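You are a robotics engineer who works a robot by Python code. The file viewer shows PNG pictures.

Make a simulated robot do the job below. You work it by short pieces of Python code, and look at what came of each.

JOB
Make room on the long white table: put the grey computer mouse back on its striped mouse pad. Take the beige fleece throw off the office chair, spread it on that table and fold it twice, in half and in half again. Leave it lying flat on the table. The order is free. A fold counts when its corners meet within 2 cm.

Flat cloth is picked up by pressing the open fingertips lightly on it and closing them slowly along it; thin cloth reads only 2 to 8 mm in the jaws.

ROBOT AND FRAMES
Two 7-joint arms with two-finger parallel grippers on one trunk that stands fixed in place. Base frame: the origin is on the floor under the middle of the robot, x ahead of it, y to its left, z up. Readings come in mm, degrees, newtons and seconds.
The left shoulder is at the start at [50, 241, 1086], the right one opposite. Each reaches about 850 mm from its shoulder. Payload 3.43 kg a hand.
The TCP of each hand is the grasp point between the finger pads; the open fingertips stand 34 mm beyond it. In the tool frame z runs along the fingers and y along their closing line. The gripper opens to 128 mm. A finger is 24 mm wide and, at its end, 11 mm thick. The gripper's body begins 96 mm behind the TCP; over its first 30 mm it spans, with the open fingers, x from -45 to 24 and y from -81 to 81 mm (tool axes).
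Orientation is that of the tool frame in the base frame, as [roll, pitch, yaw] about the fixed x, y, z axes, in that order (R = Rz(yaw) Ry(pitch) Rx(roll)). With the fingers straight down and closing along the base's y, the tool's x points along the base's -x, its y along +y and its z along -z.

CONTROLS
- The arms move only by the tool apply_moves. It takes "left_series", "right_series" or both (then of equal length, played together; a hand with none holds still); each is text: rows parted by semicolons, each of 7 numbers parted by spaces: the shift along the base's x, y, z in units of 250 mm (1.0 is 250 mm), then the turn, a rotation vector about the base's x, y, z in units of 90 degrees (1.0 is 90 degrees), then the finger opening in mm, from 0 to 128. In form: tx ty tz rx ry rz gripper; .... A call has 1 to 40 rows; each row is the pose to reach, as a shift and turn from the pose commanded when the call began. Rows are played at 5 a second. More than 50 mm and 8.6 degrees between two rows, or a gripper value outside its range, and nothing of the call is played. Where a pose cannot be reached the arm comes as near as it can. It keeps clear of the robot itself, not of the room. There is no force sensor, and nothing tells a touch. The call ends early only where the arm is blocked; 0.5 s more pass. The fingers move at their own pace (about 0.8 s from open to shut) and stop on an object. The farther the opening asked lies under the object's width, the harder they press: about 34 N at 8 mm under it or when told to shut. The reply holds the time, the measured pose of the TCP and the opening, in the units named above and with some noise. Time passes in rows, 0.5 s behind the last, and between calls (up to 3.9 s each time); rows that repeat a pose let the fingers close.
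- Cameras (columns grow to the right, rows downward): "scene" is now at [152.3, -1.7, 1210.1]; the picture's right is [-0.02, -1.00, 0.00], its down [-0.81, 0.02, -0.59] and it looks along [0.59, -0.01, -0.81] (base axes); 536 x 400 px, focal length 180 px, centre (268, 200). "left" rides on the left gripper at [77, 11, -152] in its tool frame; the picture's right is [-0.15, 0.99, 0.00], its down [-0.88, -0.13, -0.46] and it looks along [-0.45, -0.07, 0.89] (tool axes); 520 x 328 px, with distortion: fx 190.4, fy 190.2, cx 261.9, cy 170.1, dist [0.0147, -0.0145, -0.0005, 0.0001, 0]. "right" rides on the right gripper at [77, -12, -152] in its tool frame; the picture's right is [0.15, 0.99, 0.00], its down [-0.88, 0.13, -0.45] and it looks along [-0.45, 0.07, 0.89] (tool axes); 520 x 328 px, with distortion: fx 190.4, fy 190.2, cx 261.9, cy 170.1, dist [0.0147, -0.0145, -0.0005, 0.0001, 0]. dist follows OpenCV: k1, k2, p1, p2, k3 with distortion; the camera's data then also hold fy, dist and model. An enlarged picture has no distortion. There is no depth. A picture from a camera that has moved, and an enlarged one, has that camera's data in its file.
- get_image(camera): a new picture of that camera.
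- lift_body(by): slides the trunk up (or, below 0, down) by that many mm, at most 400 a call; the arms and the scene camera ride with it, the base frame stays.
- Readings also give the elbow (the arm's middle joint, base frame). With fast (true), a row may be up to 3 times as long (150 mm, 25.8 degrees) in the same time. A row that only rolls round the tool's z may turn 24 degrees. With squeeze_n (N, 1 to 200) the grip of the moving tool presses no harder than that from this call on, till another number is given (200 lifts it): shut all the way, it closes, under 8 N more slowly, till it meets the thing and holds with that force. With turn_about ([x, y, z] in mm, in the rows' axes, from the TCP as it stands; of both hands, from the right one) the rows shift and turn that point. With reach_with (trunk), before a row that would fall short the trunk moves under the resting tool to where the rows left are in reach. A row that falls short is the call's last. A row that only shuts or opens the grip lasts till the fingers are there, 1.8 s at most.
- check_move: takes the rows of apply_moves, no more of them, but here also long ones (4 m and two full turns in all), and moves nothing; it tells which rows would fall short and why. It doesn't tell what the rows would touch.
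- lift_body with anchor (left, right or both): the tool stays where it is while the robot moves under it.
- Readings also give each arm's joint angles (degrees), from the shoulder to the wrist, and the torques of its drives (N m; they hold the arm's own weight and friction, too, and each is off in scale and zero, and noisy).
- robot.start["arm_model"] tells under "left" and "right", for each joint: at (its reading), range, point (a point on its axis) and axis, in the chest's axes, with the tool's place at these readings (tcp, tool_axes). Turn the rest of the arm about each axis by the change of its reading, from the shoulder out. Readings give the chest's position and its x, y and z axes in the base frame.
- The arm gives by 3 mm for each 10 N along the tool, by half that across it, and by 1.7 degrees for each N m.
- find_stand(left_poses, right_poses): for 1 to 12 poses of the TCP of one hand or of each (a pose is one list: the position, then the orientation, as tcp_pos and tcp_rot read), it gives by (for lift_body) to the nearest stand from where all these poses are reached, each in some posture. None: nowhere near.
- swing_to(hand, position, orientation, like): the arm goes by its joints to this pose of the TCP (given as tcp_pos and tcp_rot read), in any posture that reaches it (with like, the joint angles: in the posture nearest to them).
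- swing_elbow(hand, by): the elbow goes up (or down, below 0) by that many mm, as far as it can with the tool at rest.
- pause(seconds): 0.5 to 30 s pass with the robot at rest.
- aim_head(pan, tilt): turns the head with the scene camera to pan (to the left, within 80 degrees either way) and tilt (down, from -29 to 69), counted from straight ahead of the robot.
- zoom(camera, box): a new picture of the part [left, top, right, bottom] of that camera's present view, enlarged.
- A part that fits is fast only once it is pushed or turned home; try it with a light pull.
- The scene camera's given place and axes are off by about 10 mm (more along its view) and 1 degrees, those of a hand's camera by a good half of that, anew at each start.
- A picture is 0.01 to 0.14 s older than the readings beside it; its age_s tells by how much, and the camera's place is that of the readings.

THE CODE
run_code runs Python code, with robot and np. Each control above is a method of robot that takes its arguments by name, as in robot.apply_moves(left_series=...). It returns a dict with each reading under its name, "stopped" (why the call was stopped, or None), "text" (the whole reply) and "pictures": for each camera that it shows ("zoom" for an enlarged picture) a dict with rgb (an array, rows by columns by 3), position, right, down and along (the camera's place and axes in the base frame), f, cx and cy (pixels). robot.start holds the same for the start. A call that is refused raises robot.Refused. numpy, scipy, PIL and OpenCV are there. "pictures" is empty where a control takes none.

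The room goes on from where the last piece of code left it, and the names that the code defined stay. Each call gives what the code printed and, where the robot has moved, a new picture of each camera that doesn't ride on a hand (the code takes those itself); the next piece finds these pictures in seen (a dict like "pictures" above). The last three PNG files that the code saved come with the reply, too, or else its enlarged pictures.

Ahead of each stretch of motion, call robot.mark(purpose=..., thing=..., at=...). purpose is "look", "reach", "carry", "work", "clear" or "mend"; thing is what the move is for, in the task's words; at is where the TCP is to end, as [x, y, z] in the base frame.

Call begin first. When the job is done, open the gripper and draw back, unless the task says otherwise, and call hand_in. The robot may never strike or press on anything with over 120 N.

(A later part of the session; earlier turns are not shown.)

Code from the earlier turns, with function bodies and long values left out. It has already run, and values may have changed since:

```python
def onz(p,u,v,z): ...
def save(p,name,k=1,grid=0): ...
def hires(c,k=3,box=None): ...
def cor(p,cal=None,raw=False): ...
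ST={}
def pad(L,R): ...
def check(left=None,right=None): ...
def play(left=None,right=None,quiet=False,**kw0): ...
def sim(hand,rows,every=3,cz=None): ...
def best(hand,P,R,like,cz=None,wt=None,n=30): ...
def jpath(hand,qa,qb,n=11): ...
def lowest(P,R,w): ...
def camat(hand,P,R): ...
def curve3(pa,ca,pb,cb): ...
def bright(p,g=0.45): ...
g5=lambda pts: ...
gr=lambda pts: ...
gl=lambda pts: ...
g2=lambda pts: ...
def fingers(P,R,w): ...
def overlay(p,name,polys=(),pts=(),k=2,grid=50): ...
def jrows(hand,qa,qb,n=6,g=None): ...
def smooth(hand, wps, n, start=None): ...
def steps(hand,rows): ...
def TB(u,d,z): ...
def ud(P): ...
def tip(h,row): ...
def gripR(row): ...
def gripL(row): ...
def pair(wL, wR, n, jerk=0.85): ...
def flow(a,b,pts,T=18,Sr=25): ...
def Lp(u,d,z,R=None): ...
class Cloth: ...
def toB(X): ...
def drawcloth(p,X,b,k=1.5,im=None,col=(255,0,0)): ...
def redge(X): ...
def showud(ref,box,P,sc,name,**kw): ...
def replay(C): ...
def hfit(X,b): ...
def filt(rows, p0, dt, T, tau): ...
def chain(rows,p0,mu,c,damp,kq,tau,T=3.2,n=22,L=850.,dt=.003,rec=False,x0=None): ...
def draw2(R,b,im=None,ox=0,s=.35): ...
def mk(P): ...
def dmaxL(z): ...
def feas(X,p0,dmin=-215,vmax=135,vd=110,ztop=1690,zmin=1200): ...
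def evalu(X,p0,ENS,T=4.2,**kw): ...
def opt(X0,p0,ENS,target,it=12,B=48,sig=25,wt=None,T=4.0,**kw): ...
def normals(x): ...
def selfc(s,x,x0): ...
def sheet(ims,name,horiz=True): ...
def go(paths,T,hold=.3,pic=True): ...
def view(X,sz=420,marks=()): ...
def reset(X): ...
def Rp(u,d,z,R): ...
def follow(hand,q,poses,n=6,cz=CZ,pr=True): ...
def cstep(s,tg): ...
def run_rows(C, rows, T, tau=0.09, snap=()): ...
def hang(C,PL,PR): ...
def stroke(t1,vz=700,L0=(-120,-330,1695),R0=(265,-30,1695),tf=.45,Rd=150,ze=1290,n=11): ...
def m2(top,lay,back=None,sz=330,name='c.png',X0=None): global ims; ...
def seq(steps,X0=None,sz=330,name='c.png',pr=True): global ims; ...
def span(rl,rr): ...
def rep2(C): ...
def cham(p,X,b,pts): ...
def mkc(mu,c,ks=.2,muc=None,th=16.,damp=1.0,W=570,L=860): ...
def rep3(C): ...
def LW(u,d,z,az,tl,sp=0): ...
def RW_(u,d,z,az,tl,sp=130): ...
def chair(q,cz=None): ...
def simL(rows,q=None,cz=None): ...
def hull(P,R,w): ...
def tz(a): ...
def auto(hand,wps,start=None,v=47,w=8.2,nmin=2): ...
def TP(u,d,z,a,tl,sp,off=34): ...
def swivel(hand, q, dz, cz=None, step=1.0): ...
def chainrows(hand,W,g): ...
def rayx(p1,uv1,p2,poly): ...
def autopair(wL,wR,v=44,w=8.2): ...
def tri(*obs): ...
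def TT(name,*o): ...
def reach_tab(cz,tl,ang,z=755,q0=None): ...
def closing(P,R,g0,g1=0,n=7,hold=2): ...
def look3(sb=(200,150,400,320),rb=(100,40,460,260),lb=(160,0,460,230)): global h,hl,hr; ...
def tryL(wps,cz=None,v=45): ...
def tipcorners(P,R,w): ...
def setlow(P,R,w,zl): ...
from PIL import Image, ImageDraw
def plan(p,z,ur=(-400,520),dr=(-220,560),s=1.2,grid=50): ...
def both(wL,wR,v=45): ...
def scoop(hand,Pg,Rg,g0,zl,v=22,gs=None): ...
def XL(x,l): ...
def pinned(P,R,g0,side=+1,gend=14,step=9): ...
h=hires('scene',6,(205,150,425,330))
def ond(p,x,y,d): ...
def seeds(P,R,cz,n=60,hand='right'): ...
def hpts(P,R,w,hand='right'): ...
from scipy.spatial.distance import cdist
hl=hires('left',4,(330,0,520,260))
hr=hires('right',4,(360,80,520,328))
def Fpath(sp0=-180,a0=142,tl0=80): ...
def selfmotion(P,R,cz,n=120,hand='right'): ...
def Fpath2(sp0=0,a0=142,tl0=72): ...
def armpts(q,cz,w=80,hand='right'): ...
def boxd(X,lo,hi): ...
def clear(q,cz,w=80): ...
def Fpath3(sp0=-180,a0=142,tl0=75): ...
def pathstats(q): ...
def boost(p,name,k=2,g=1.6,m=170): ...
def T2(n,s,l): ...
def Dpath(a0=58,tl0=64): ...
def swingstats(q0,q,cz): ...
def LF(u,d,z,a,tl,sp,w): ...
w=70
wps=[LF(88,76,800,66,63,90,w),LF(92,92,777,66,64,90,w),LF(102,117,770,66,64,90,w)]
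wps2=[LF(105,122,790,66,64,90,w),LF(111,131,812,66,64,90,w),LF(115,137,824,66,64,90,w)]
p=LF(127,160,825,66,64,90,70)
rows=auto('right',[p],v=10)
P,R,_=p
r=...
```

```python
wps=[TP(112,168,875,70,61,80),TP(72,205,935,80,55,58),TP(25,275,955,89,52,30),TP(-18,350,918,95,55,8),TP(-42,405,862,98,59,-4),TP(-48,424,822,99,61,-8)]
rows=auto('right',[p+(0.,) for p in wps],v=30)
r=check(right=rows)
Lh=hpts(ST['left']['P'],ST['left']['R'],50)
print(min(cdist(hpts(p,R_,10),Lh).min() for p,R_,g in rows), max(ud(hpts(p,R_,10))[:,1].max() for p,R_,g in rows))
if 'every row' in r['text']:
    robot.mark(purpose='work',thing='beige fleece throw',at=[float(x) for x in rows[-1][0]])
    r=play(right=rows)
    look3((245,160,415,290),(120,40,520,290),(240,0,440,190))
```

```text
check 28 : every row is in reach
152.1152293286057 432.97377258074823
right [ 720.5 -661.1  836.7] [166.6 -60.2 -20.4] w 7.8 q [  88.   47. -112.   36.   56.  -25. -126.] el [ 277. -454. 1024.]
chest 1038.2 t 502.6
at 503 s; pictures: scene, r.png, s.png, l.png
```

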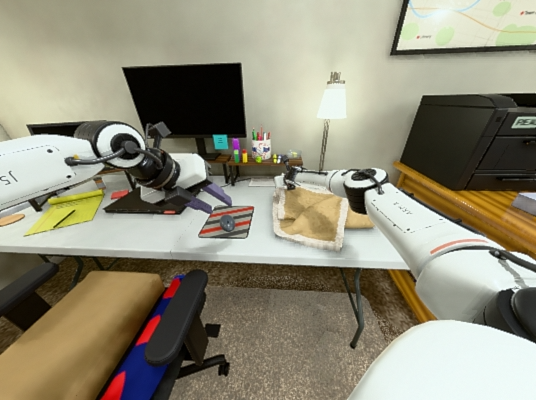

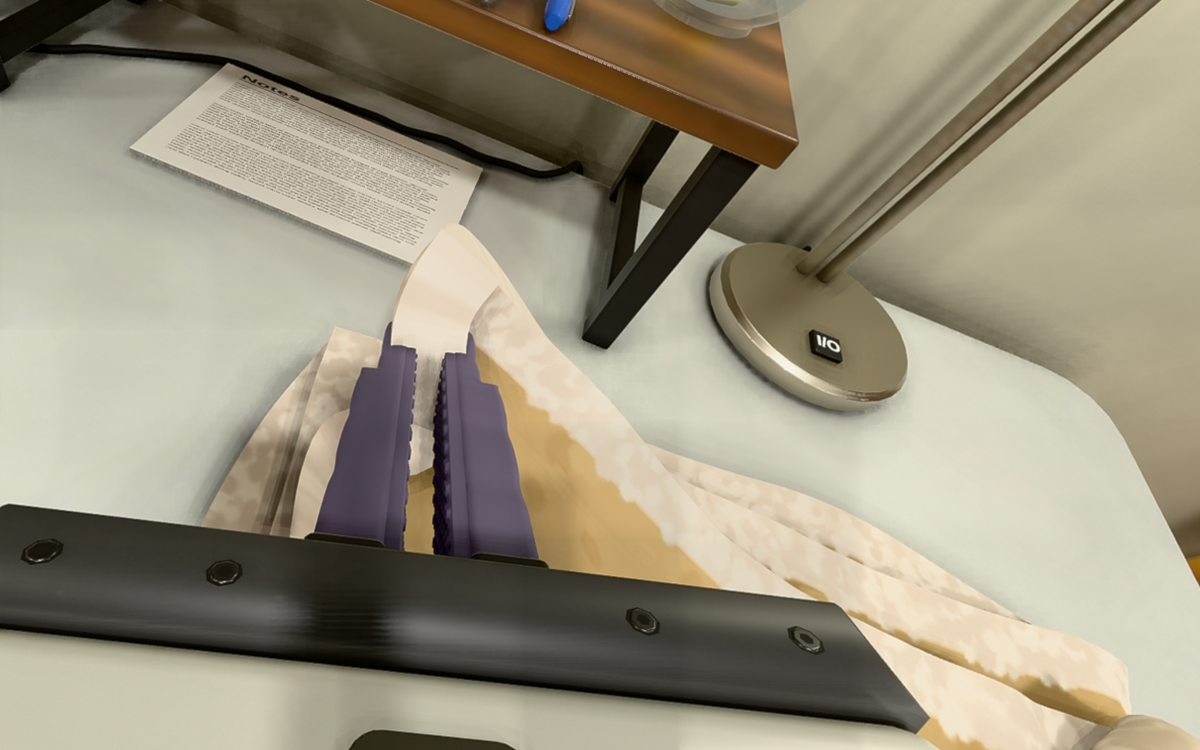

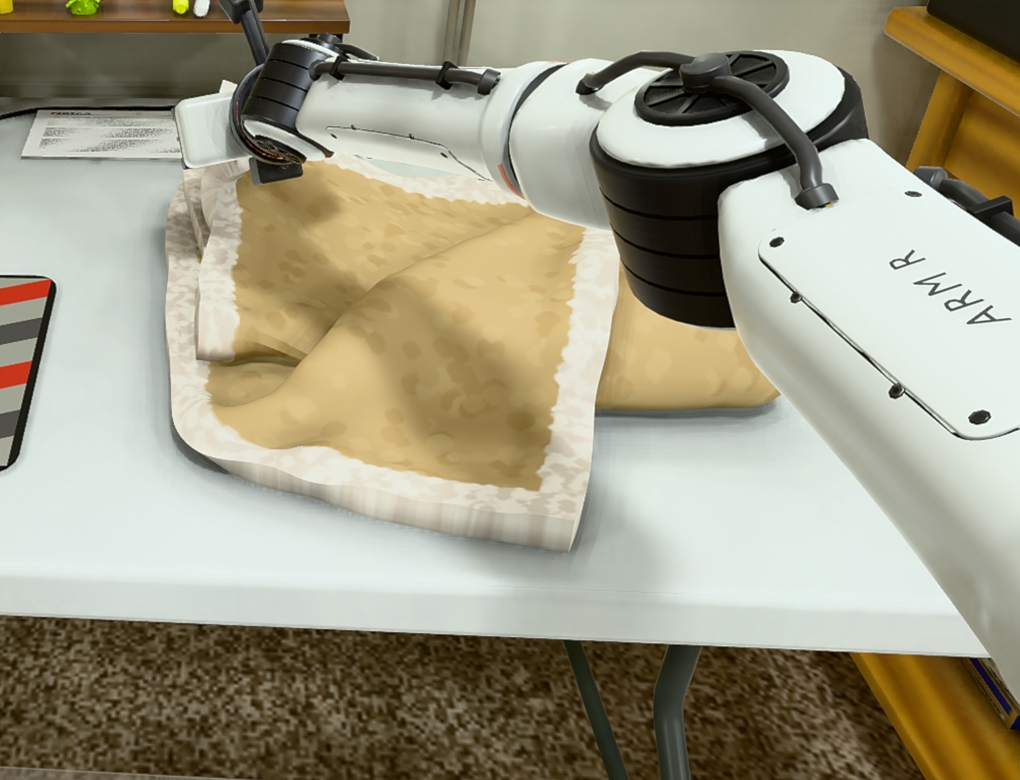

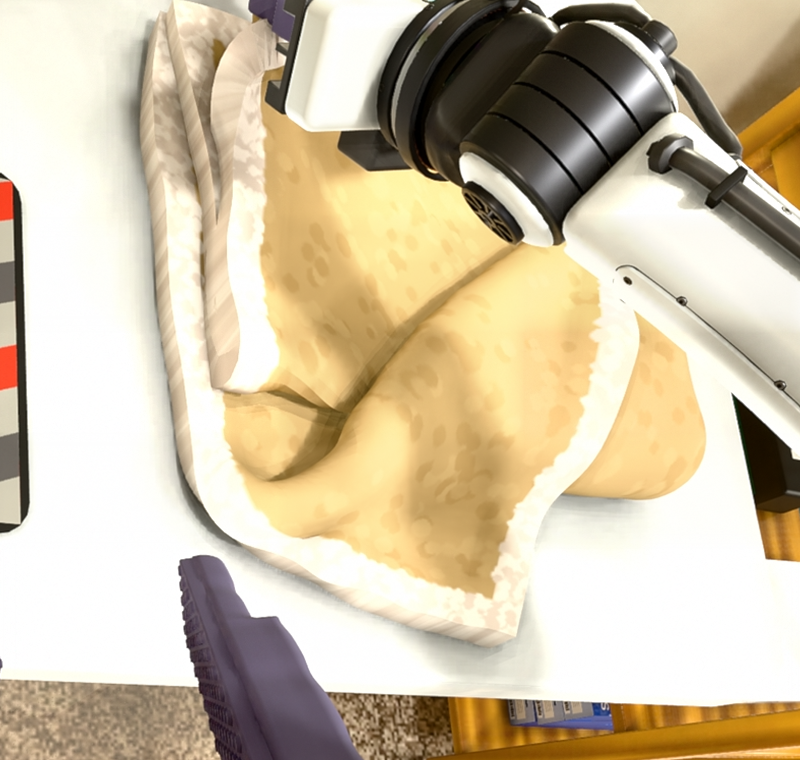

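```python
P,R=TP(-58,423,799,97,62,-18)
print(tipcorners(P,R,8)[:,2].min(), ud(hpts(P,R,8))[32:,2].min())
rows=auto('right',[(P,R,0.)],v=12)
for g in (18,30,42,54):
    rows.append((P-R[:,1]*(g-8)/2+np.array([0,0,(g-8)*0.2]),R,float(g)))
Pe=rows[-1][0]; print(tipcorners(Pe,R,54)[:,2].min())
rows+=[rows[-1]]
rows+=auto('right',[(Pe+np.array([0,0,40.])-R[:,2]*10,R,54.),TP(-30,300,915,95,52,0)+(62.,)],start=rows[-1],v=36)
r=check(right=rows)
if 'every row' in r['text']:
    robot.mark(purpose='clear',thing='beige fleece throw',at=[float(x) for x in rows[-1][0]])
    r=play(right=rows)
    look3((245,160,415,290),(120,40,520,290),(240,0,440,190))
```

```text
784.8305160891349 800.142804665859
781.4796087676854
check 19 : every row is in reach
right [ 624.6 -584.5  935.6] [-179.2  -52.2  -40.7] w 62.0 q [ 111.   66. -112.   82.   52.  -61. -113.] el [ 187. -518. 1086.]
chest 1039.0 t 506.8
at 507 s; pictures: scene, r.png, s.png, l.png
```

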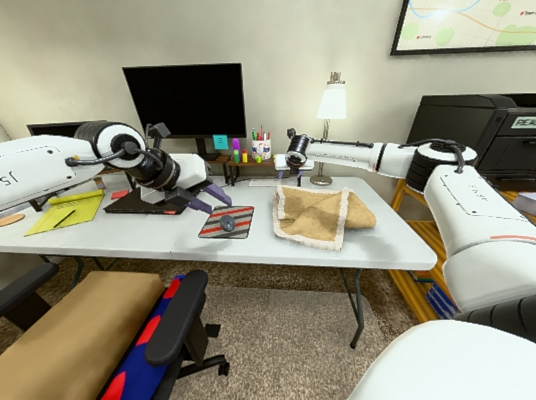

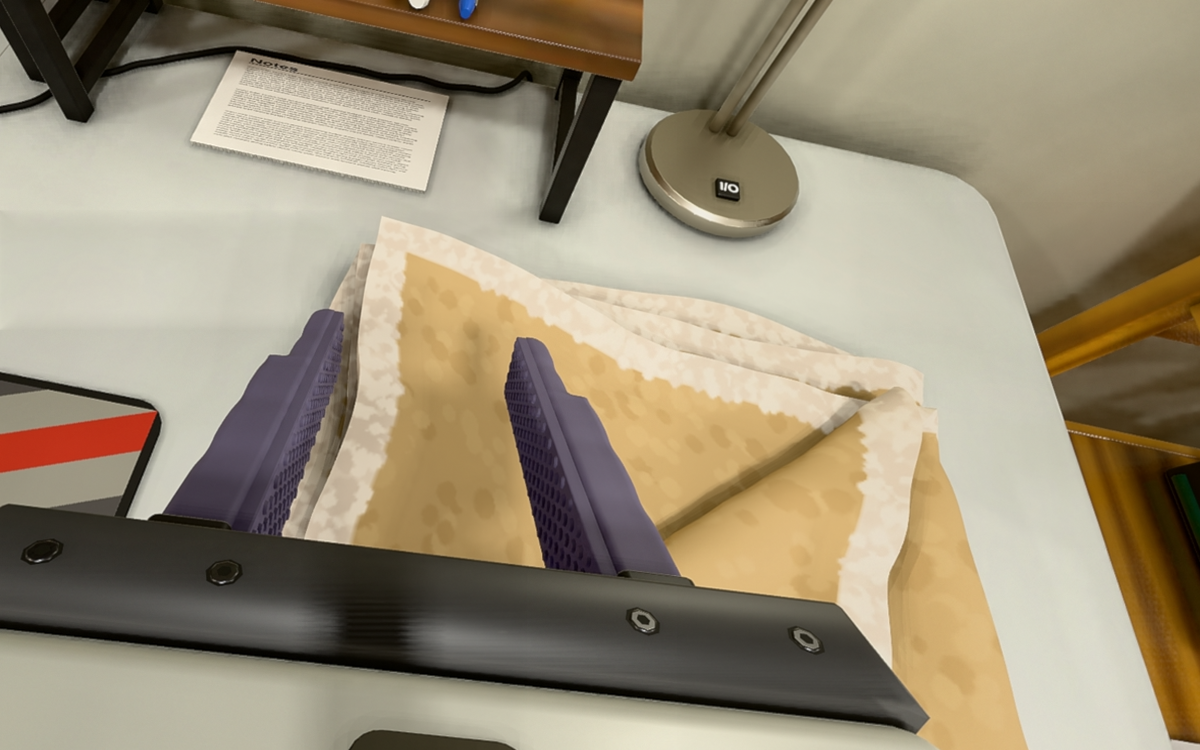

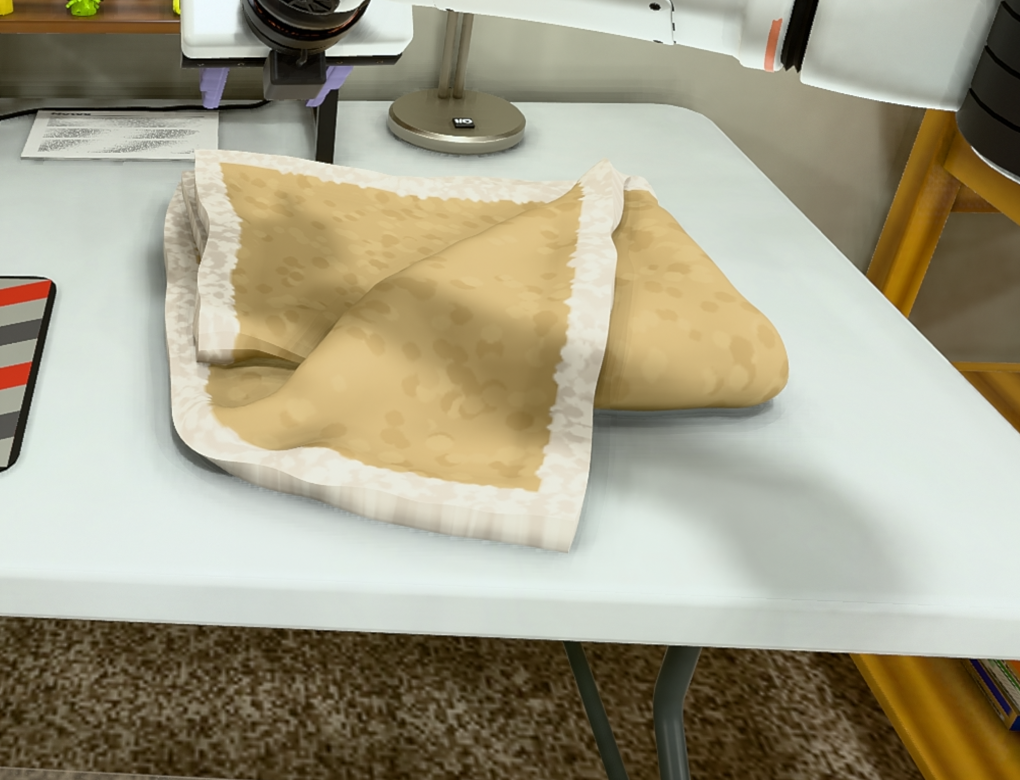

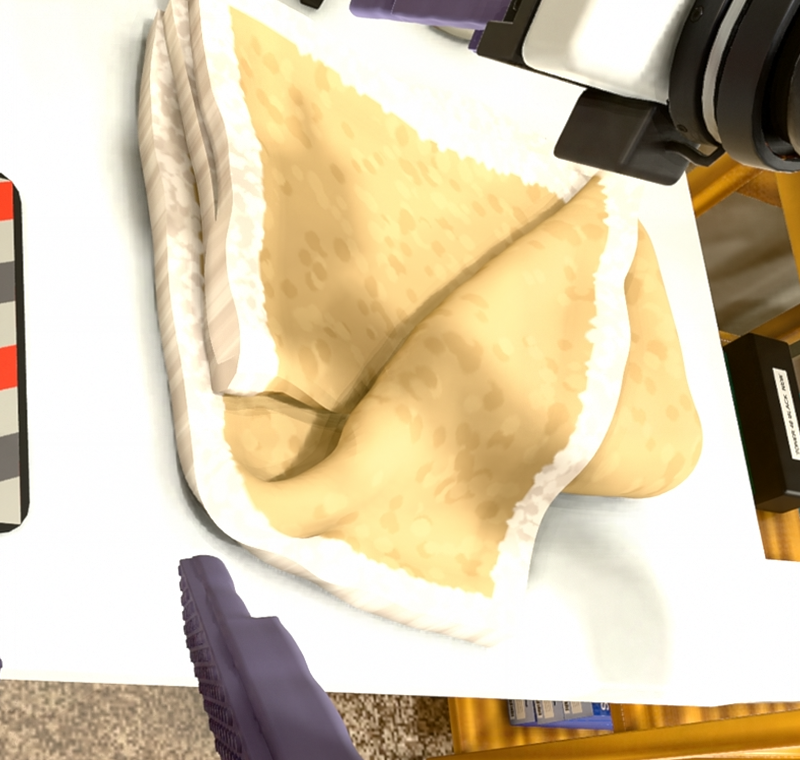

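```python
hrz=hires('right',12,(222,100,282,150)); hrz['cam']='right'; save(hrz,'r.png',1,False)
hz=hires('scene',6,(265,178,305,228)); hz['cam']='scene'; boost(hz,'s.png',4,1.6,170)
hlz=hires('left',6,(268,0,328,60)); hlz['cam']='left'
a=hlz['rgb'].astype(float)/255
Image.fromarray((np.clip(a,0,1)**2.5*255).astype(np.uint8)).resize((1080,1080),Image.BICUBIC).save('l.png')
TT('D',(hr,382,217),(h,195,150))
TT('D band',(hr,407,253),(h,219,163),(hl,229,6))
TT('inner crease',(h,197,358),(hl,222,391))
TT('F',(hr,937,410),(h,640,176))
TT('Ffar',(hr,924,373),(h,650,188))
print(ud(onz(cor(hr),924,373,770)).round())
```

```text
D [-81. 472. 787.] [0.2 0.2]
D band [-58. 444. 788.] [0.5 1.  0.7]
inner crease [-72. 171. 770.] [1. 1.]
F [291. 397. 802.] [0.5 0.5]
Ffar [325. 451. 765.] [1.6 1.6]
[322. 448. 770.]
at 507 s; pictures: r.png, s.png, l.png
```

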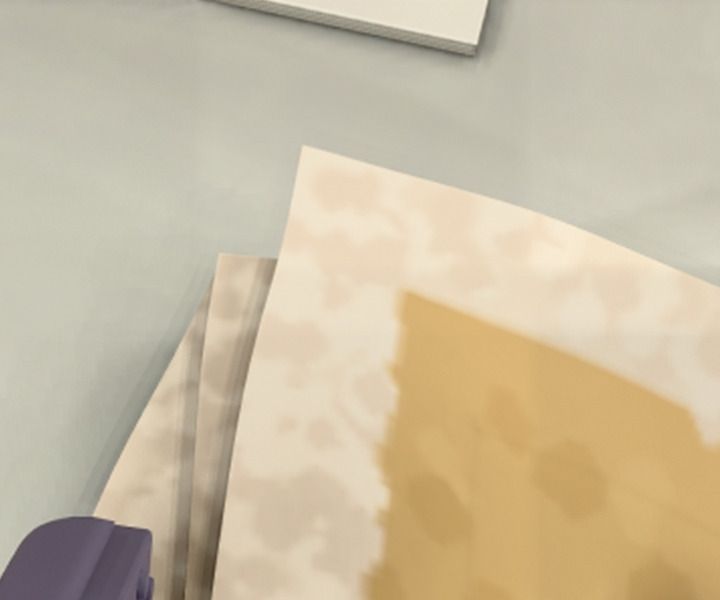

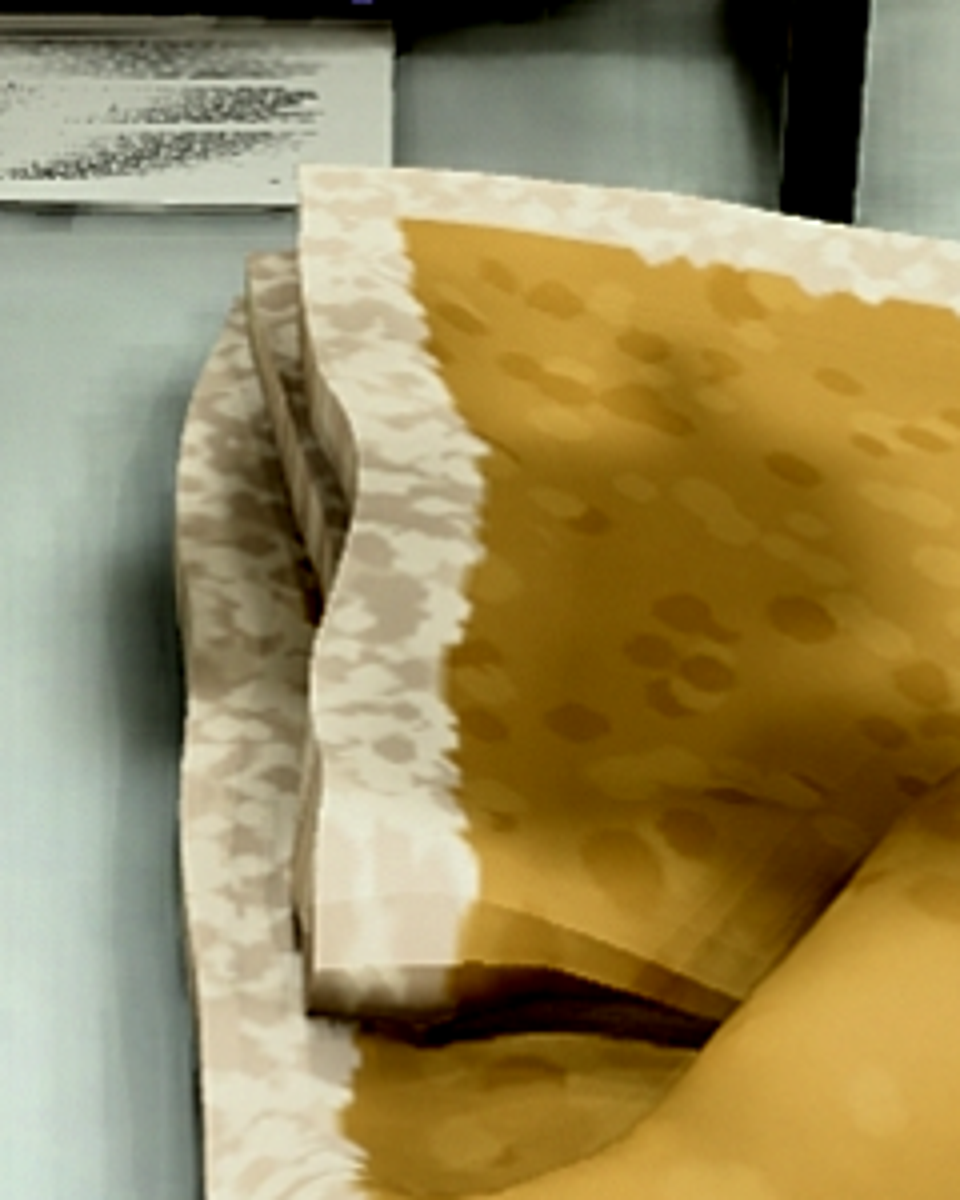

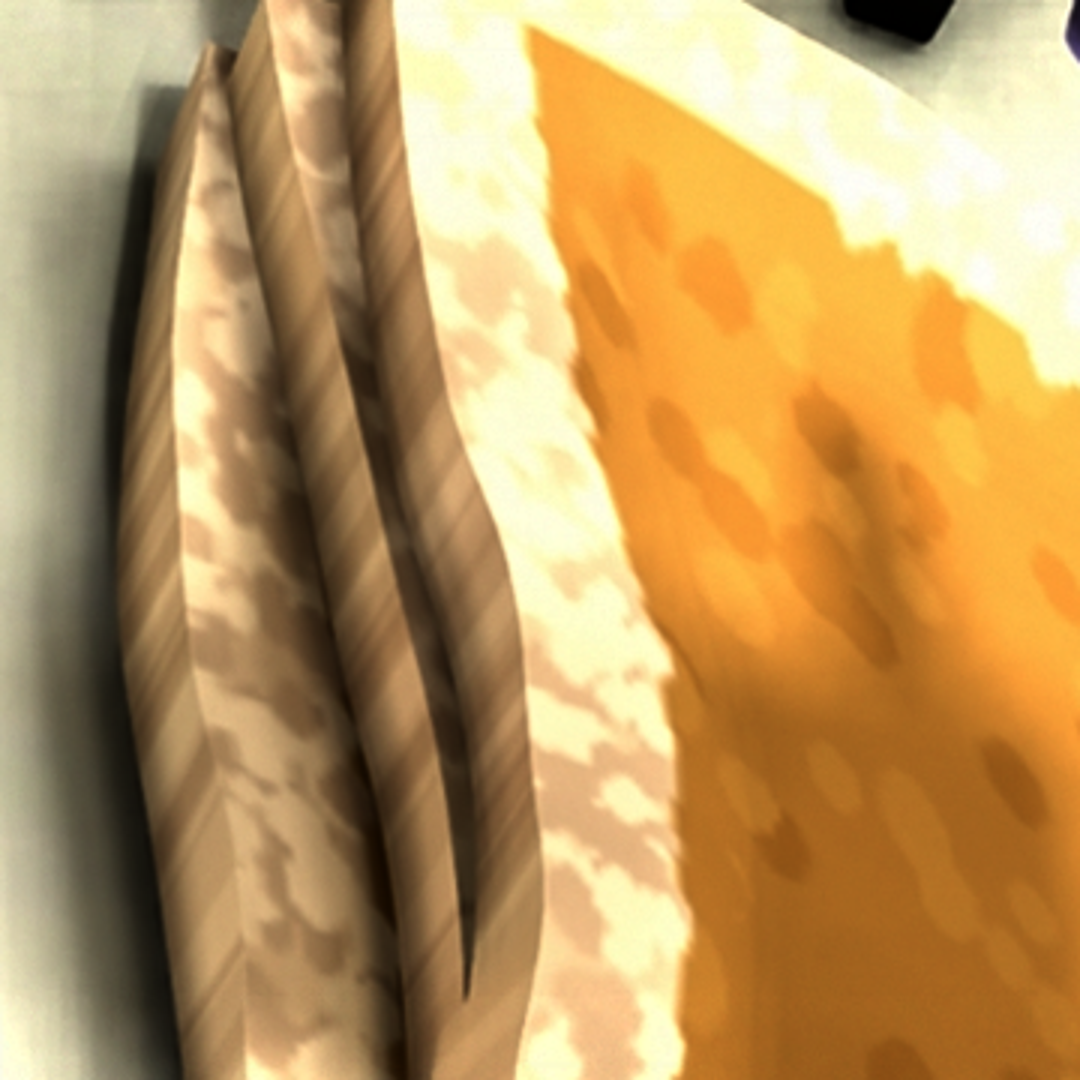

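```python
for (x,y) in [(570,551),(500,540),(430,527),(350,503)]: print('C edge bottom',ud(onz(cor(h),x,y,741)).round())
for (x,y) in [(578,517),(585,470)]: print('C hem top',ud(onz(cor(h),x,y,758)).round())
TT('C band',(h,539,491),(hl,491,597))
plan(h,758,(-150,380),(-30,330),2.4).save('p.png')
P,R=TP(106,52,748,76,9,90); P=setlow(P,R,50,741.5); print(ud(tipcorners(P,R,50)).round())
path=[TP(60,130,900,82,25,70),(P+np.array([0,0,40.]),R),(P,R),TP(108,90,830,76,25,88),TP(85,140,920,80,42,66),TP(35,230,975,88,50,36),TP(-15,330,945,95,55,8),TP(-42,395,885,98,59,-4),TP(-50,420,835,99,61,-8)]
Q=follow('right',ST['right']['q'],path,n=8,cz=1038)
r=check(right=[p+(50.,) for p in path])
```

```text
C edge bottom [144.  31. 741.]
C edge bottom [106.  38. 741.]
C edge bottom [ 68.  46. 741.]
C edge bottom [ 23.  64. 741.]
C hem top [148.  41. 758.]
C hem top [164.  81. 758.]
C band [131.  61. 758.] [0.1 0.1]
[[100.  79. 751.]
 [103.  89. 753.]
 [ 88.  31. 743.]
 [ 86.  20. 742.]
 [124.  73. 751.]
 [126.  84. 753.]
 [112.  25. 743.]
 [109.  15. 742.]]
   [ 117   80 -101  101   73  -97  -40] 0.0 0.0 el [ 302. -117. 1068.] wr [  44.   17. 1145.]
   [ 110   92 -106  108   82  -91  -15] 0.0 0.0 el [ 349. -151. 1036.] wr [  96.   11. 1054.]
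   [ 106   92 -110  108   80  -84  -14] 0.0 0.0 el [ 348. -151. 1034.] wr [  96.   11. 1014.]
   [ 112   92 -104  115   68  -93  -12] 0.0 0.0 el [ 349. -151. 1037.] wr [  80.  -21. 1075.]
   [ 116   87 -101  115   56  -96  -37] 0.0 0.0 el [ 330. -135. 1051.] wr [  54.  -38. 1121.]
   [ 117   77 -101   98   52  -83  -78] 0.0 0.0 el [ 288. -109. 1075.] wr [  28.   23. 1148.]
   [ 110   66 -107   75   52  -59 -112] 0.0 0.0 el [ 232.  -85. 1081.] wr [   4.  110. 1100.]
   [  99   55 -110   53   53  -39 -124] 0.0 0.0 el [ 173.  -70. 1060.] wr [ -10.  166. 1024.]
   [  90   48 -111   39   55  -28 -127] 0.0 0.0 el [ 135.  -67. 1030.] wr [-13. 187. 966.]
check 9 : every row is in reach
at 507 s; pictures: scene, p.png
```

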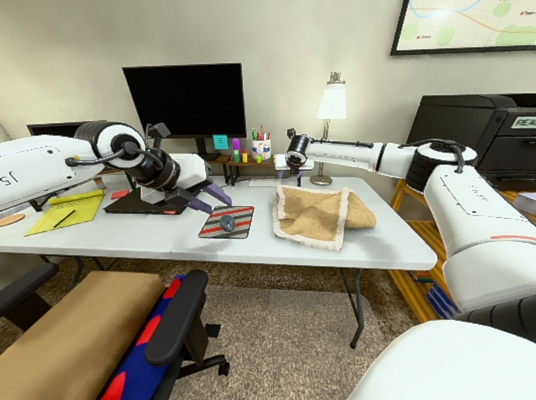

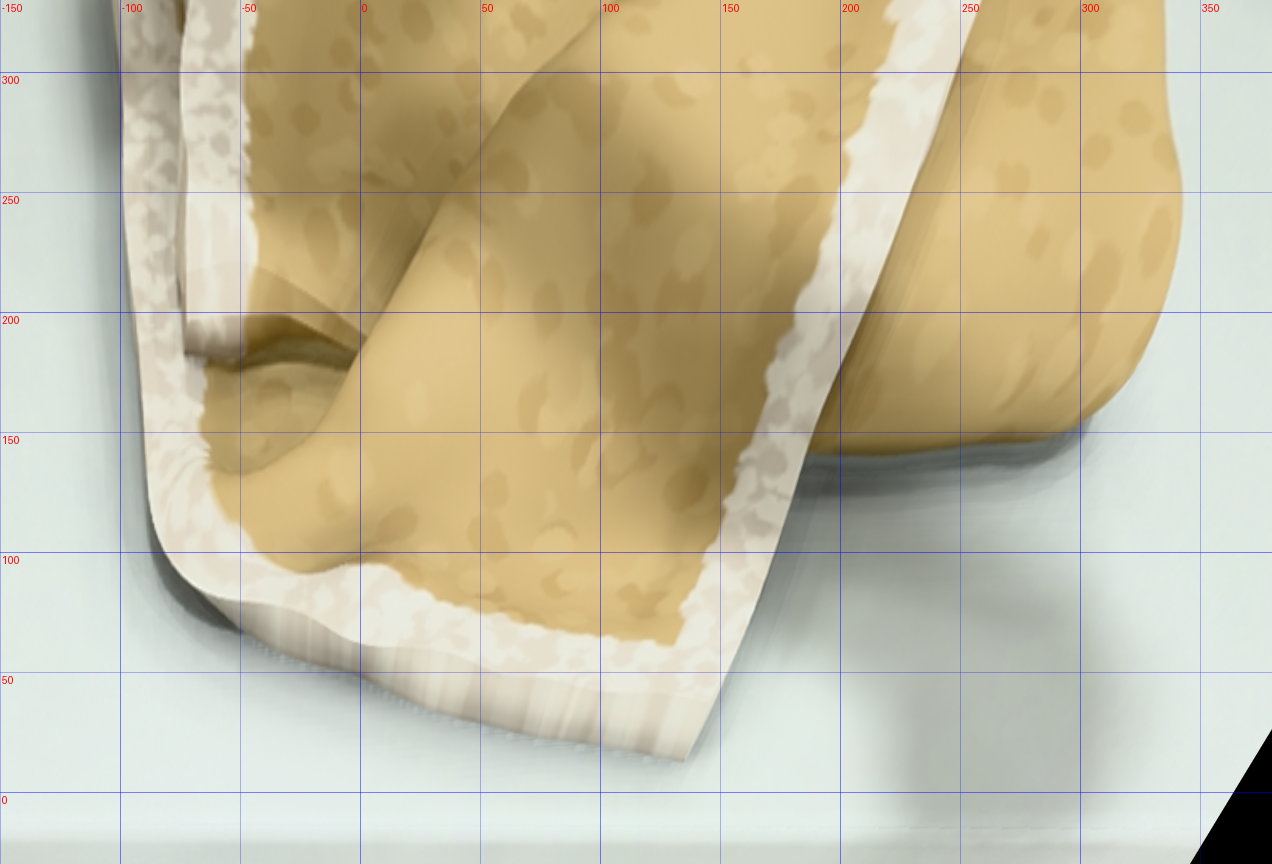

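```python
P,R=TP(107,54,748,80,9,90); P=setlow(P,R,52,741.5); print(ud(tipcorners(P,R,52)).round())
rows=auto('right',[TP(45,165,905,86,30,55)+(58.,),TP(98,70,835,80,12,86)+(52.,),(P+np.array([0,0,30.]),R,52.),(P,R,52.)],v=40)+[(P,R,52.)]
for g in (44,36,28,20,12,0,0):
    gg=max(g,10); rows.append((P-R[:,1]*(52-gg)/2-np.array([0,0,(52-gg)*0.08]),R,float(g)))
print(ud(tipcorners(rows[-1][0],R,10)).round())
print(min(boxd(ud(hpts(p,R_,g)),[-110,110,600],[340,470,835]) for p,R_,g in rows[:-14]))
r=check(right=rows)
if 'every row' in r['text']:
    robot.mark(purpose='reach',thing='beige fleece throw',at=[float(x) for x in rows[-1][0]])
    r=play(right=rows)
    print(ud(ST['right']['P']+34*ST['right']['R'][:,2]))
    look3((245,160,415,290),(120,60,400,250),(280,60,440,210))
```

```text
[[100.  81. 751.]
 [102.  92. 753.]
 [ 91.  31. 743.]
 [ 89.  20. 742.]
 [123.  77. 751.]
 [125.  88. 753.]
 [114.  27. 743.]
 [112.  16. 742.]]
[[100.  81. 748.]
 [102.  92. 750.]
 [ 98.  72. 746.]
 [ 96.  61. 745.]
 [123.  77. 748.]
 [125.  88. 750.]
 [122.  67. 746.]
 [120.  57. 745.]]
7.444264378329422
check 36 : every row is in reach
!! right off by [-0.4  0.3  3.9] 0.6
right [ 383.2 -538.4  784.7] [-170.6    0.1 -145.4] w 14.6 q [ 103.   91. -107.  103.   80.  -83.  -22.] el [  65. -551. 1035.]
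chest 1038.3 t 514.8
[110.69  74.14 751.16]
at 515 s; pictures: scene, r.png, s.png, l.png
```

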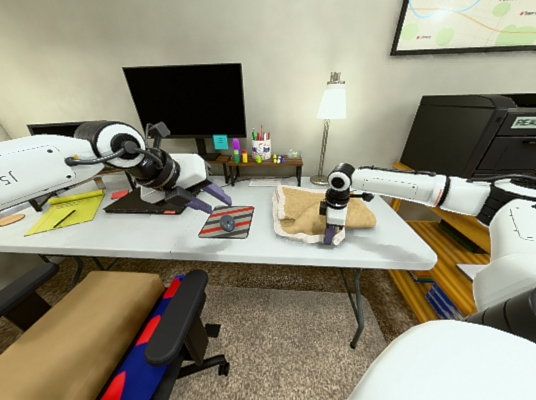

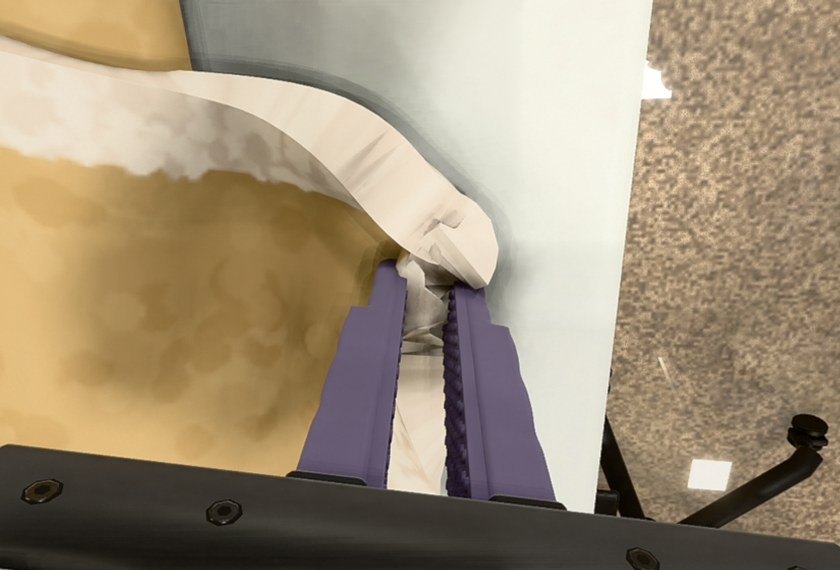

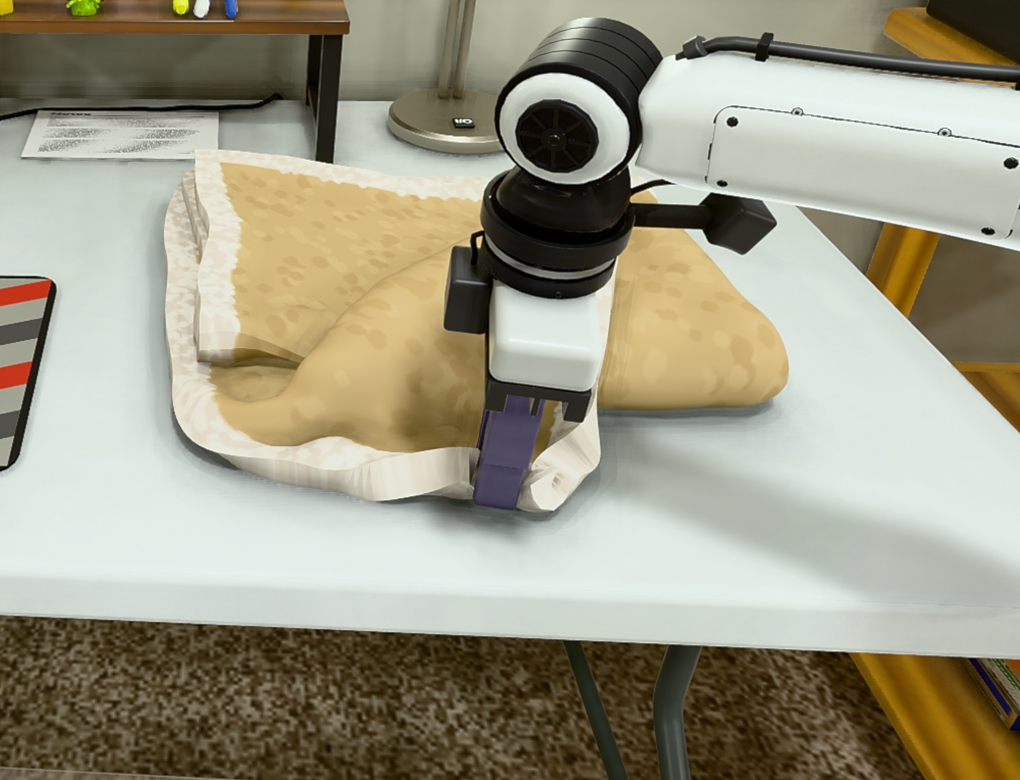

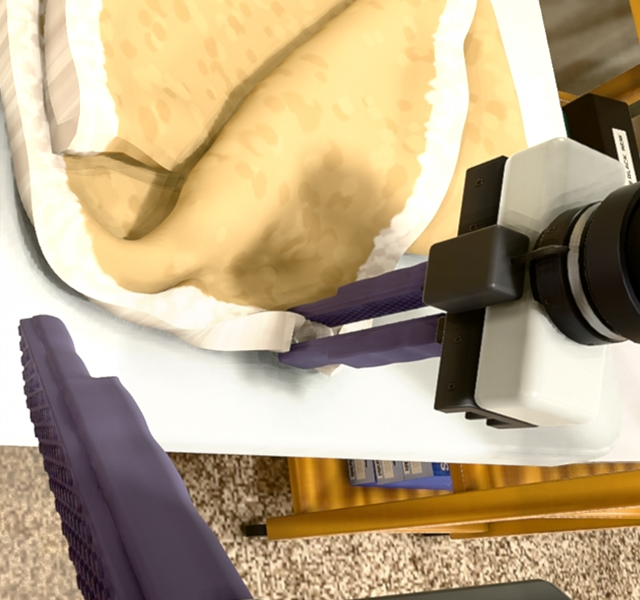

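```python
wps=[TP(110,84,800,80,14,89),TP(100,110,870,80,30,80),TP(70,165,940,83,44,58),TP(25,240,968,89,50,32),TP(-20,320,945,95,55,8),TP(-42,365,905,98,58,-2)]
rows=auto('right',[p+(0.,) for p in wps],v=30)
r=check(right=rows)
if 'every row' in r['text']:
    robot.mark(purpose='work',thing='beige fleece throw',at=[float(x) for x in rows[-1][0]])
    r=play(right=rows)
    look3((245,140,415,290),(120,40,520,328),(240,0,440,190))
```

```text
check 30 : every row is in reach
right [ 677.4 -622.8  922. ] [177.3 -58.2 -33.7] w 13.1 q [ 104.   60. -111.   65.   50.  -46. -118.] el [ 217. -501. 1072.]
chest 1038.7 t 521.3
at 521 s; pictures: scene, r.png, s.png, l.png
```

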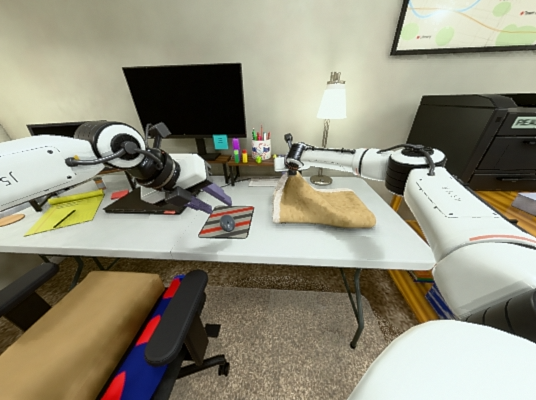

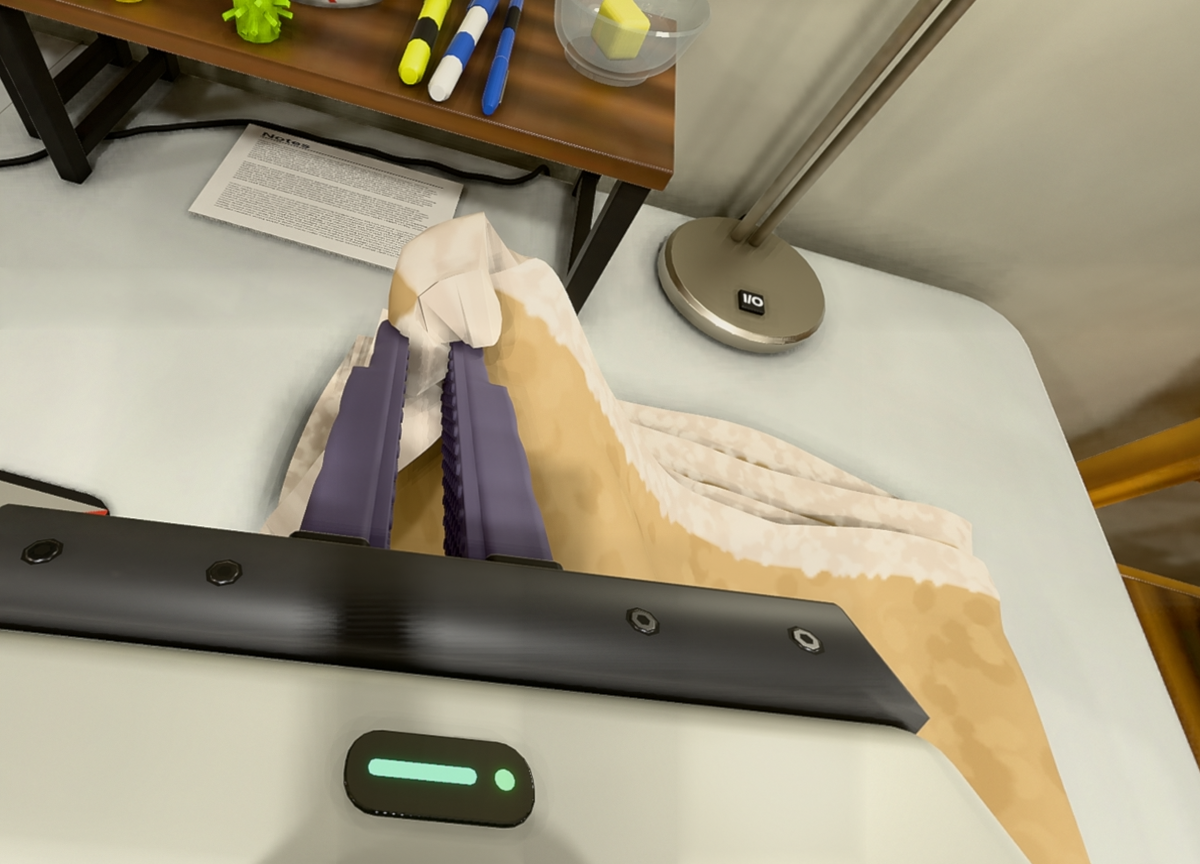

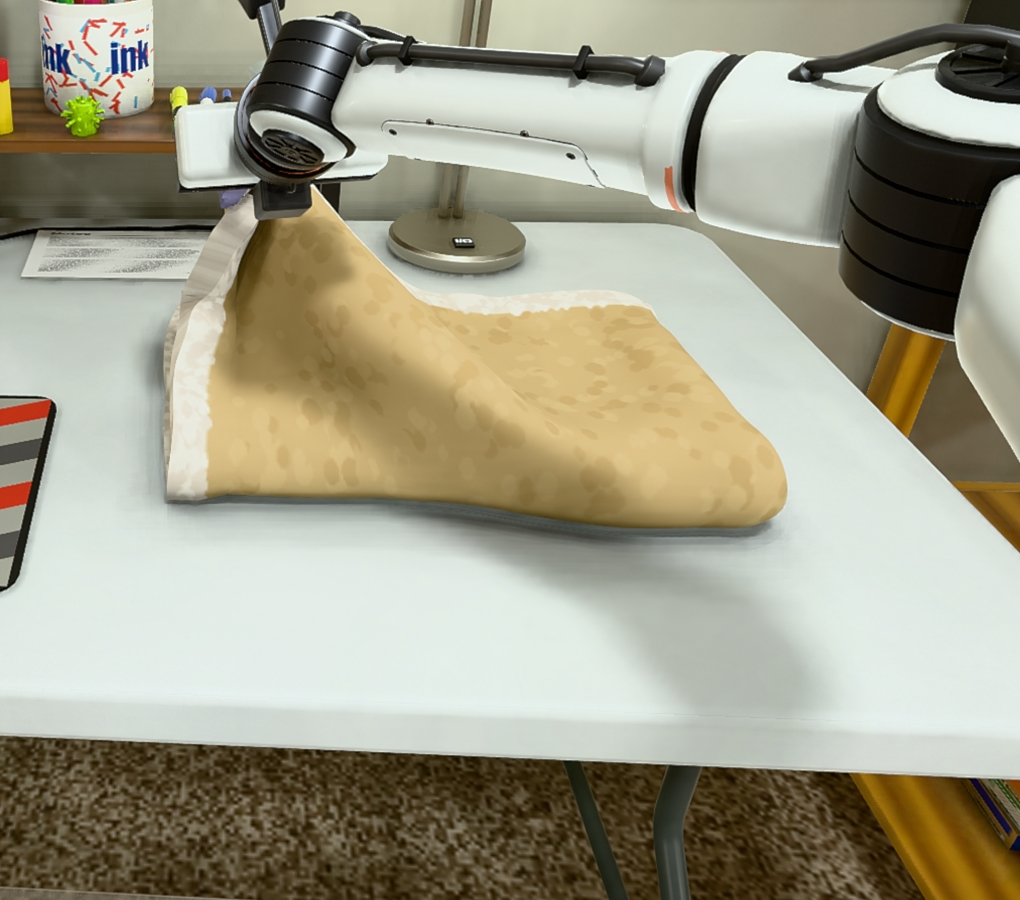

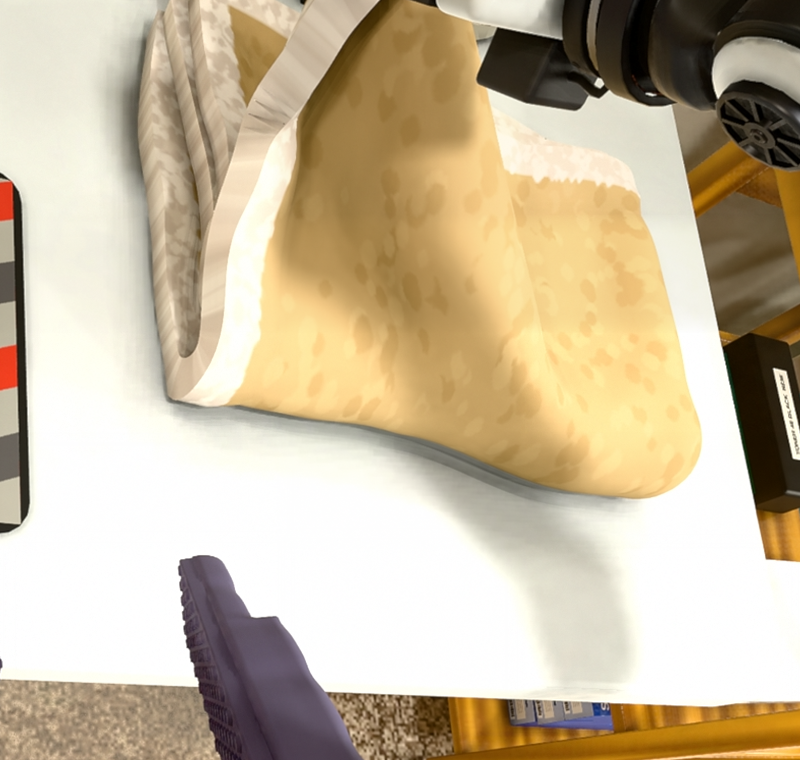

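```python
TT('outer crease left',(h,168,499),(hl,172,400))
TT('crease band',(h,207,499),(hl,229,404))
print('D band ray', ud(onz(cor(hl),231,7,788)).round())
TT('F',(hr,985,562),(h,645,301),(hl,630,160))
TT('F band',(hr,1000,600),(h,655,311),(hl,640,193))
hrz=hires('right',12,(235,100,315,170)); hrz['cam']='right'; boost(hrz,'r.png',1,2.0,190)
hlz=hires('left',6,(268,0,368,110)); hlz['cam']='left'
a=hlz['rgb'].astype(float)/255
Image.fromarray((np.clip(a,0,1)**2.5*255).astype(np.uint8)).resize((1200,1320),Image.BICUBIC).save('l.png')
plan(h,775,(-150,380),(80,500),2.4).save('p.png')
```

```text
outer crease left [-93. 177. 746.] [0.1 0.1]
crease band [-63. 169. 757.] [4.2 4.2]
D band ray [-56. 444. 788.]
F [299. 416. 790.] [5.2 4.3 8.9]
F band [300. 391. 792.] [2.3 1.9 3.7]
at 521 s; pictures: r.png, l.png, p.png
```

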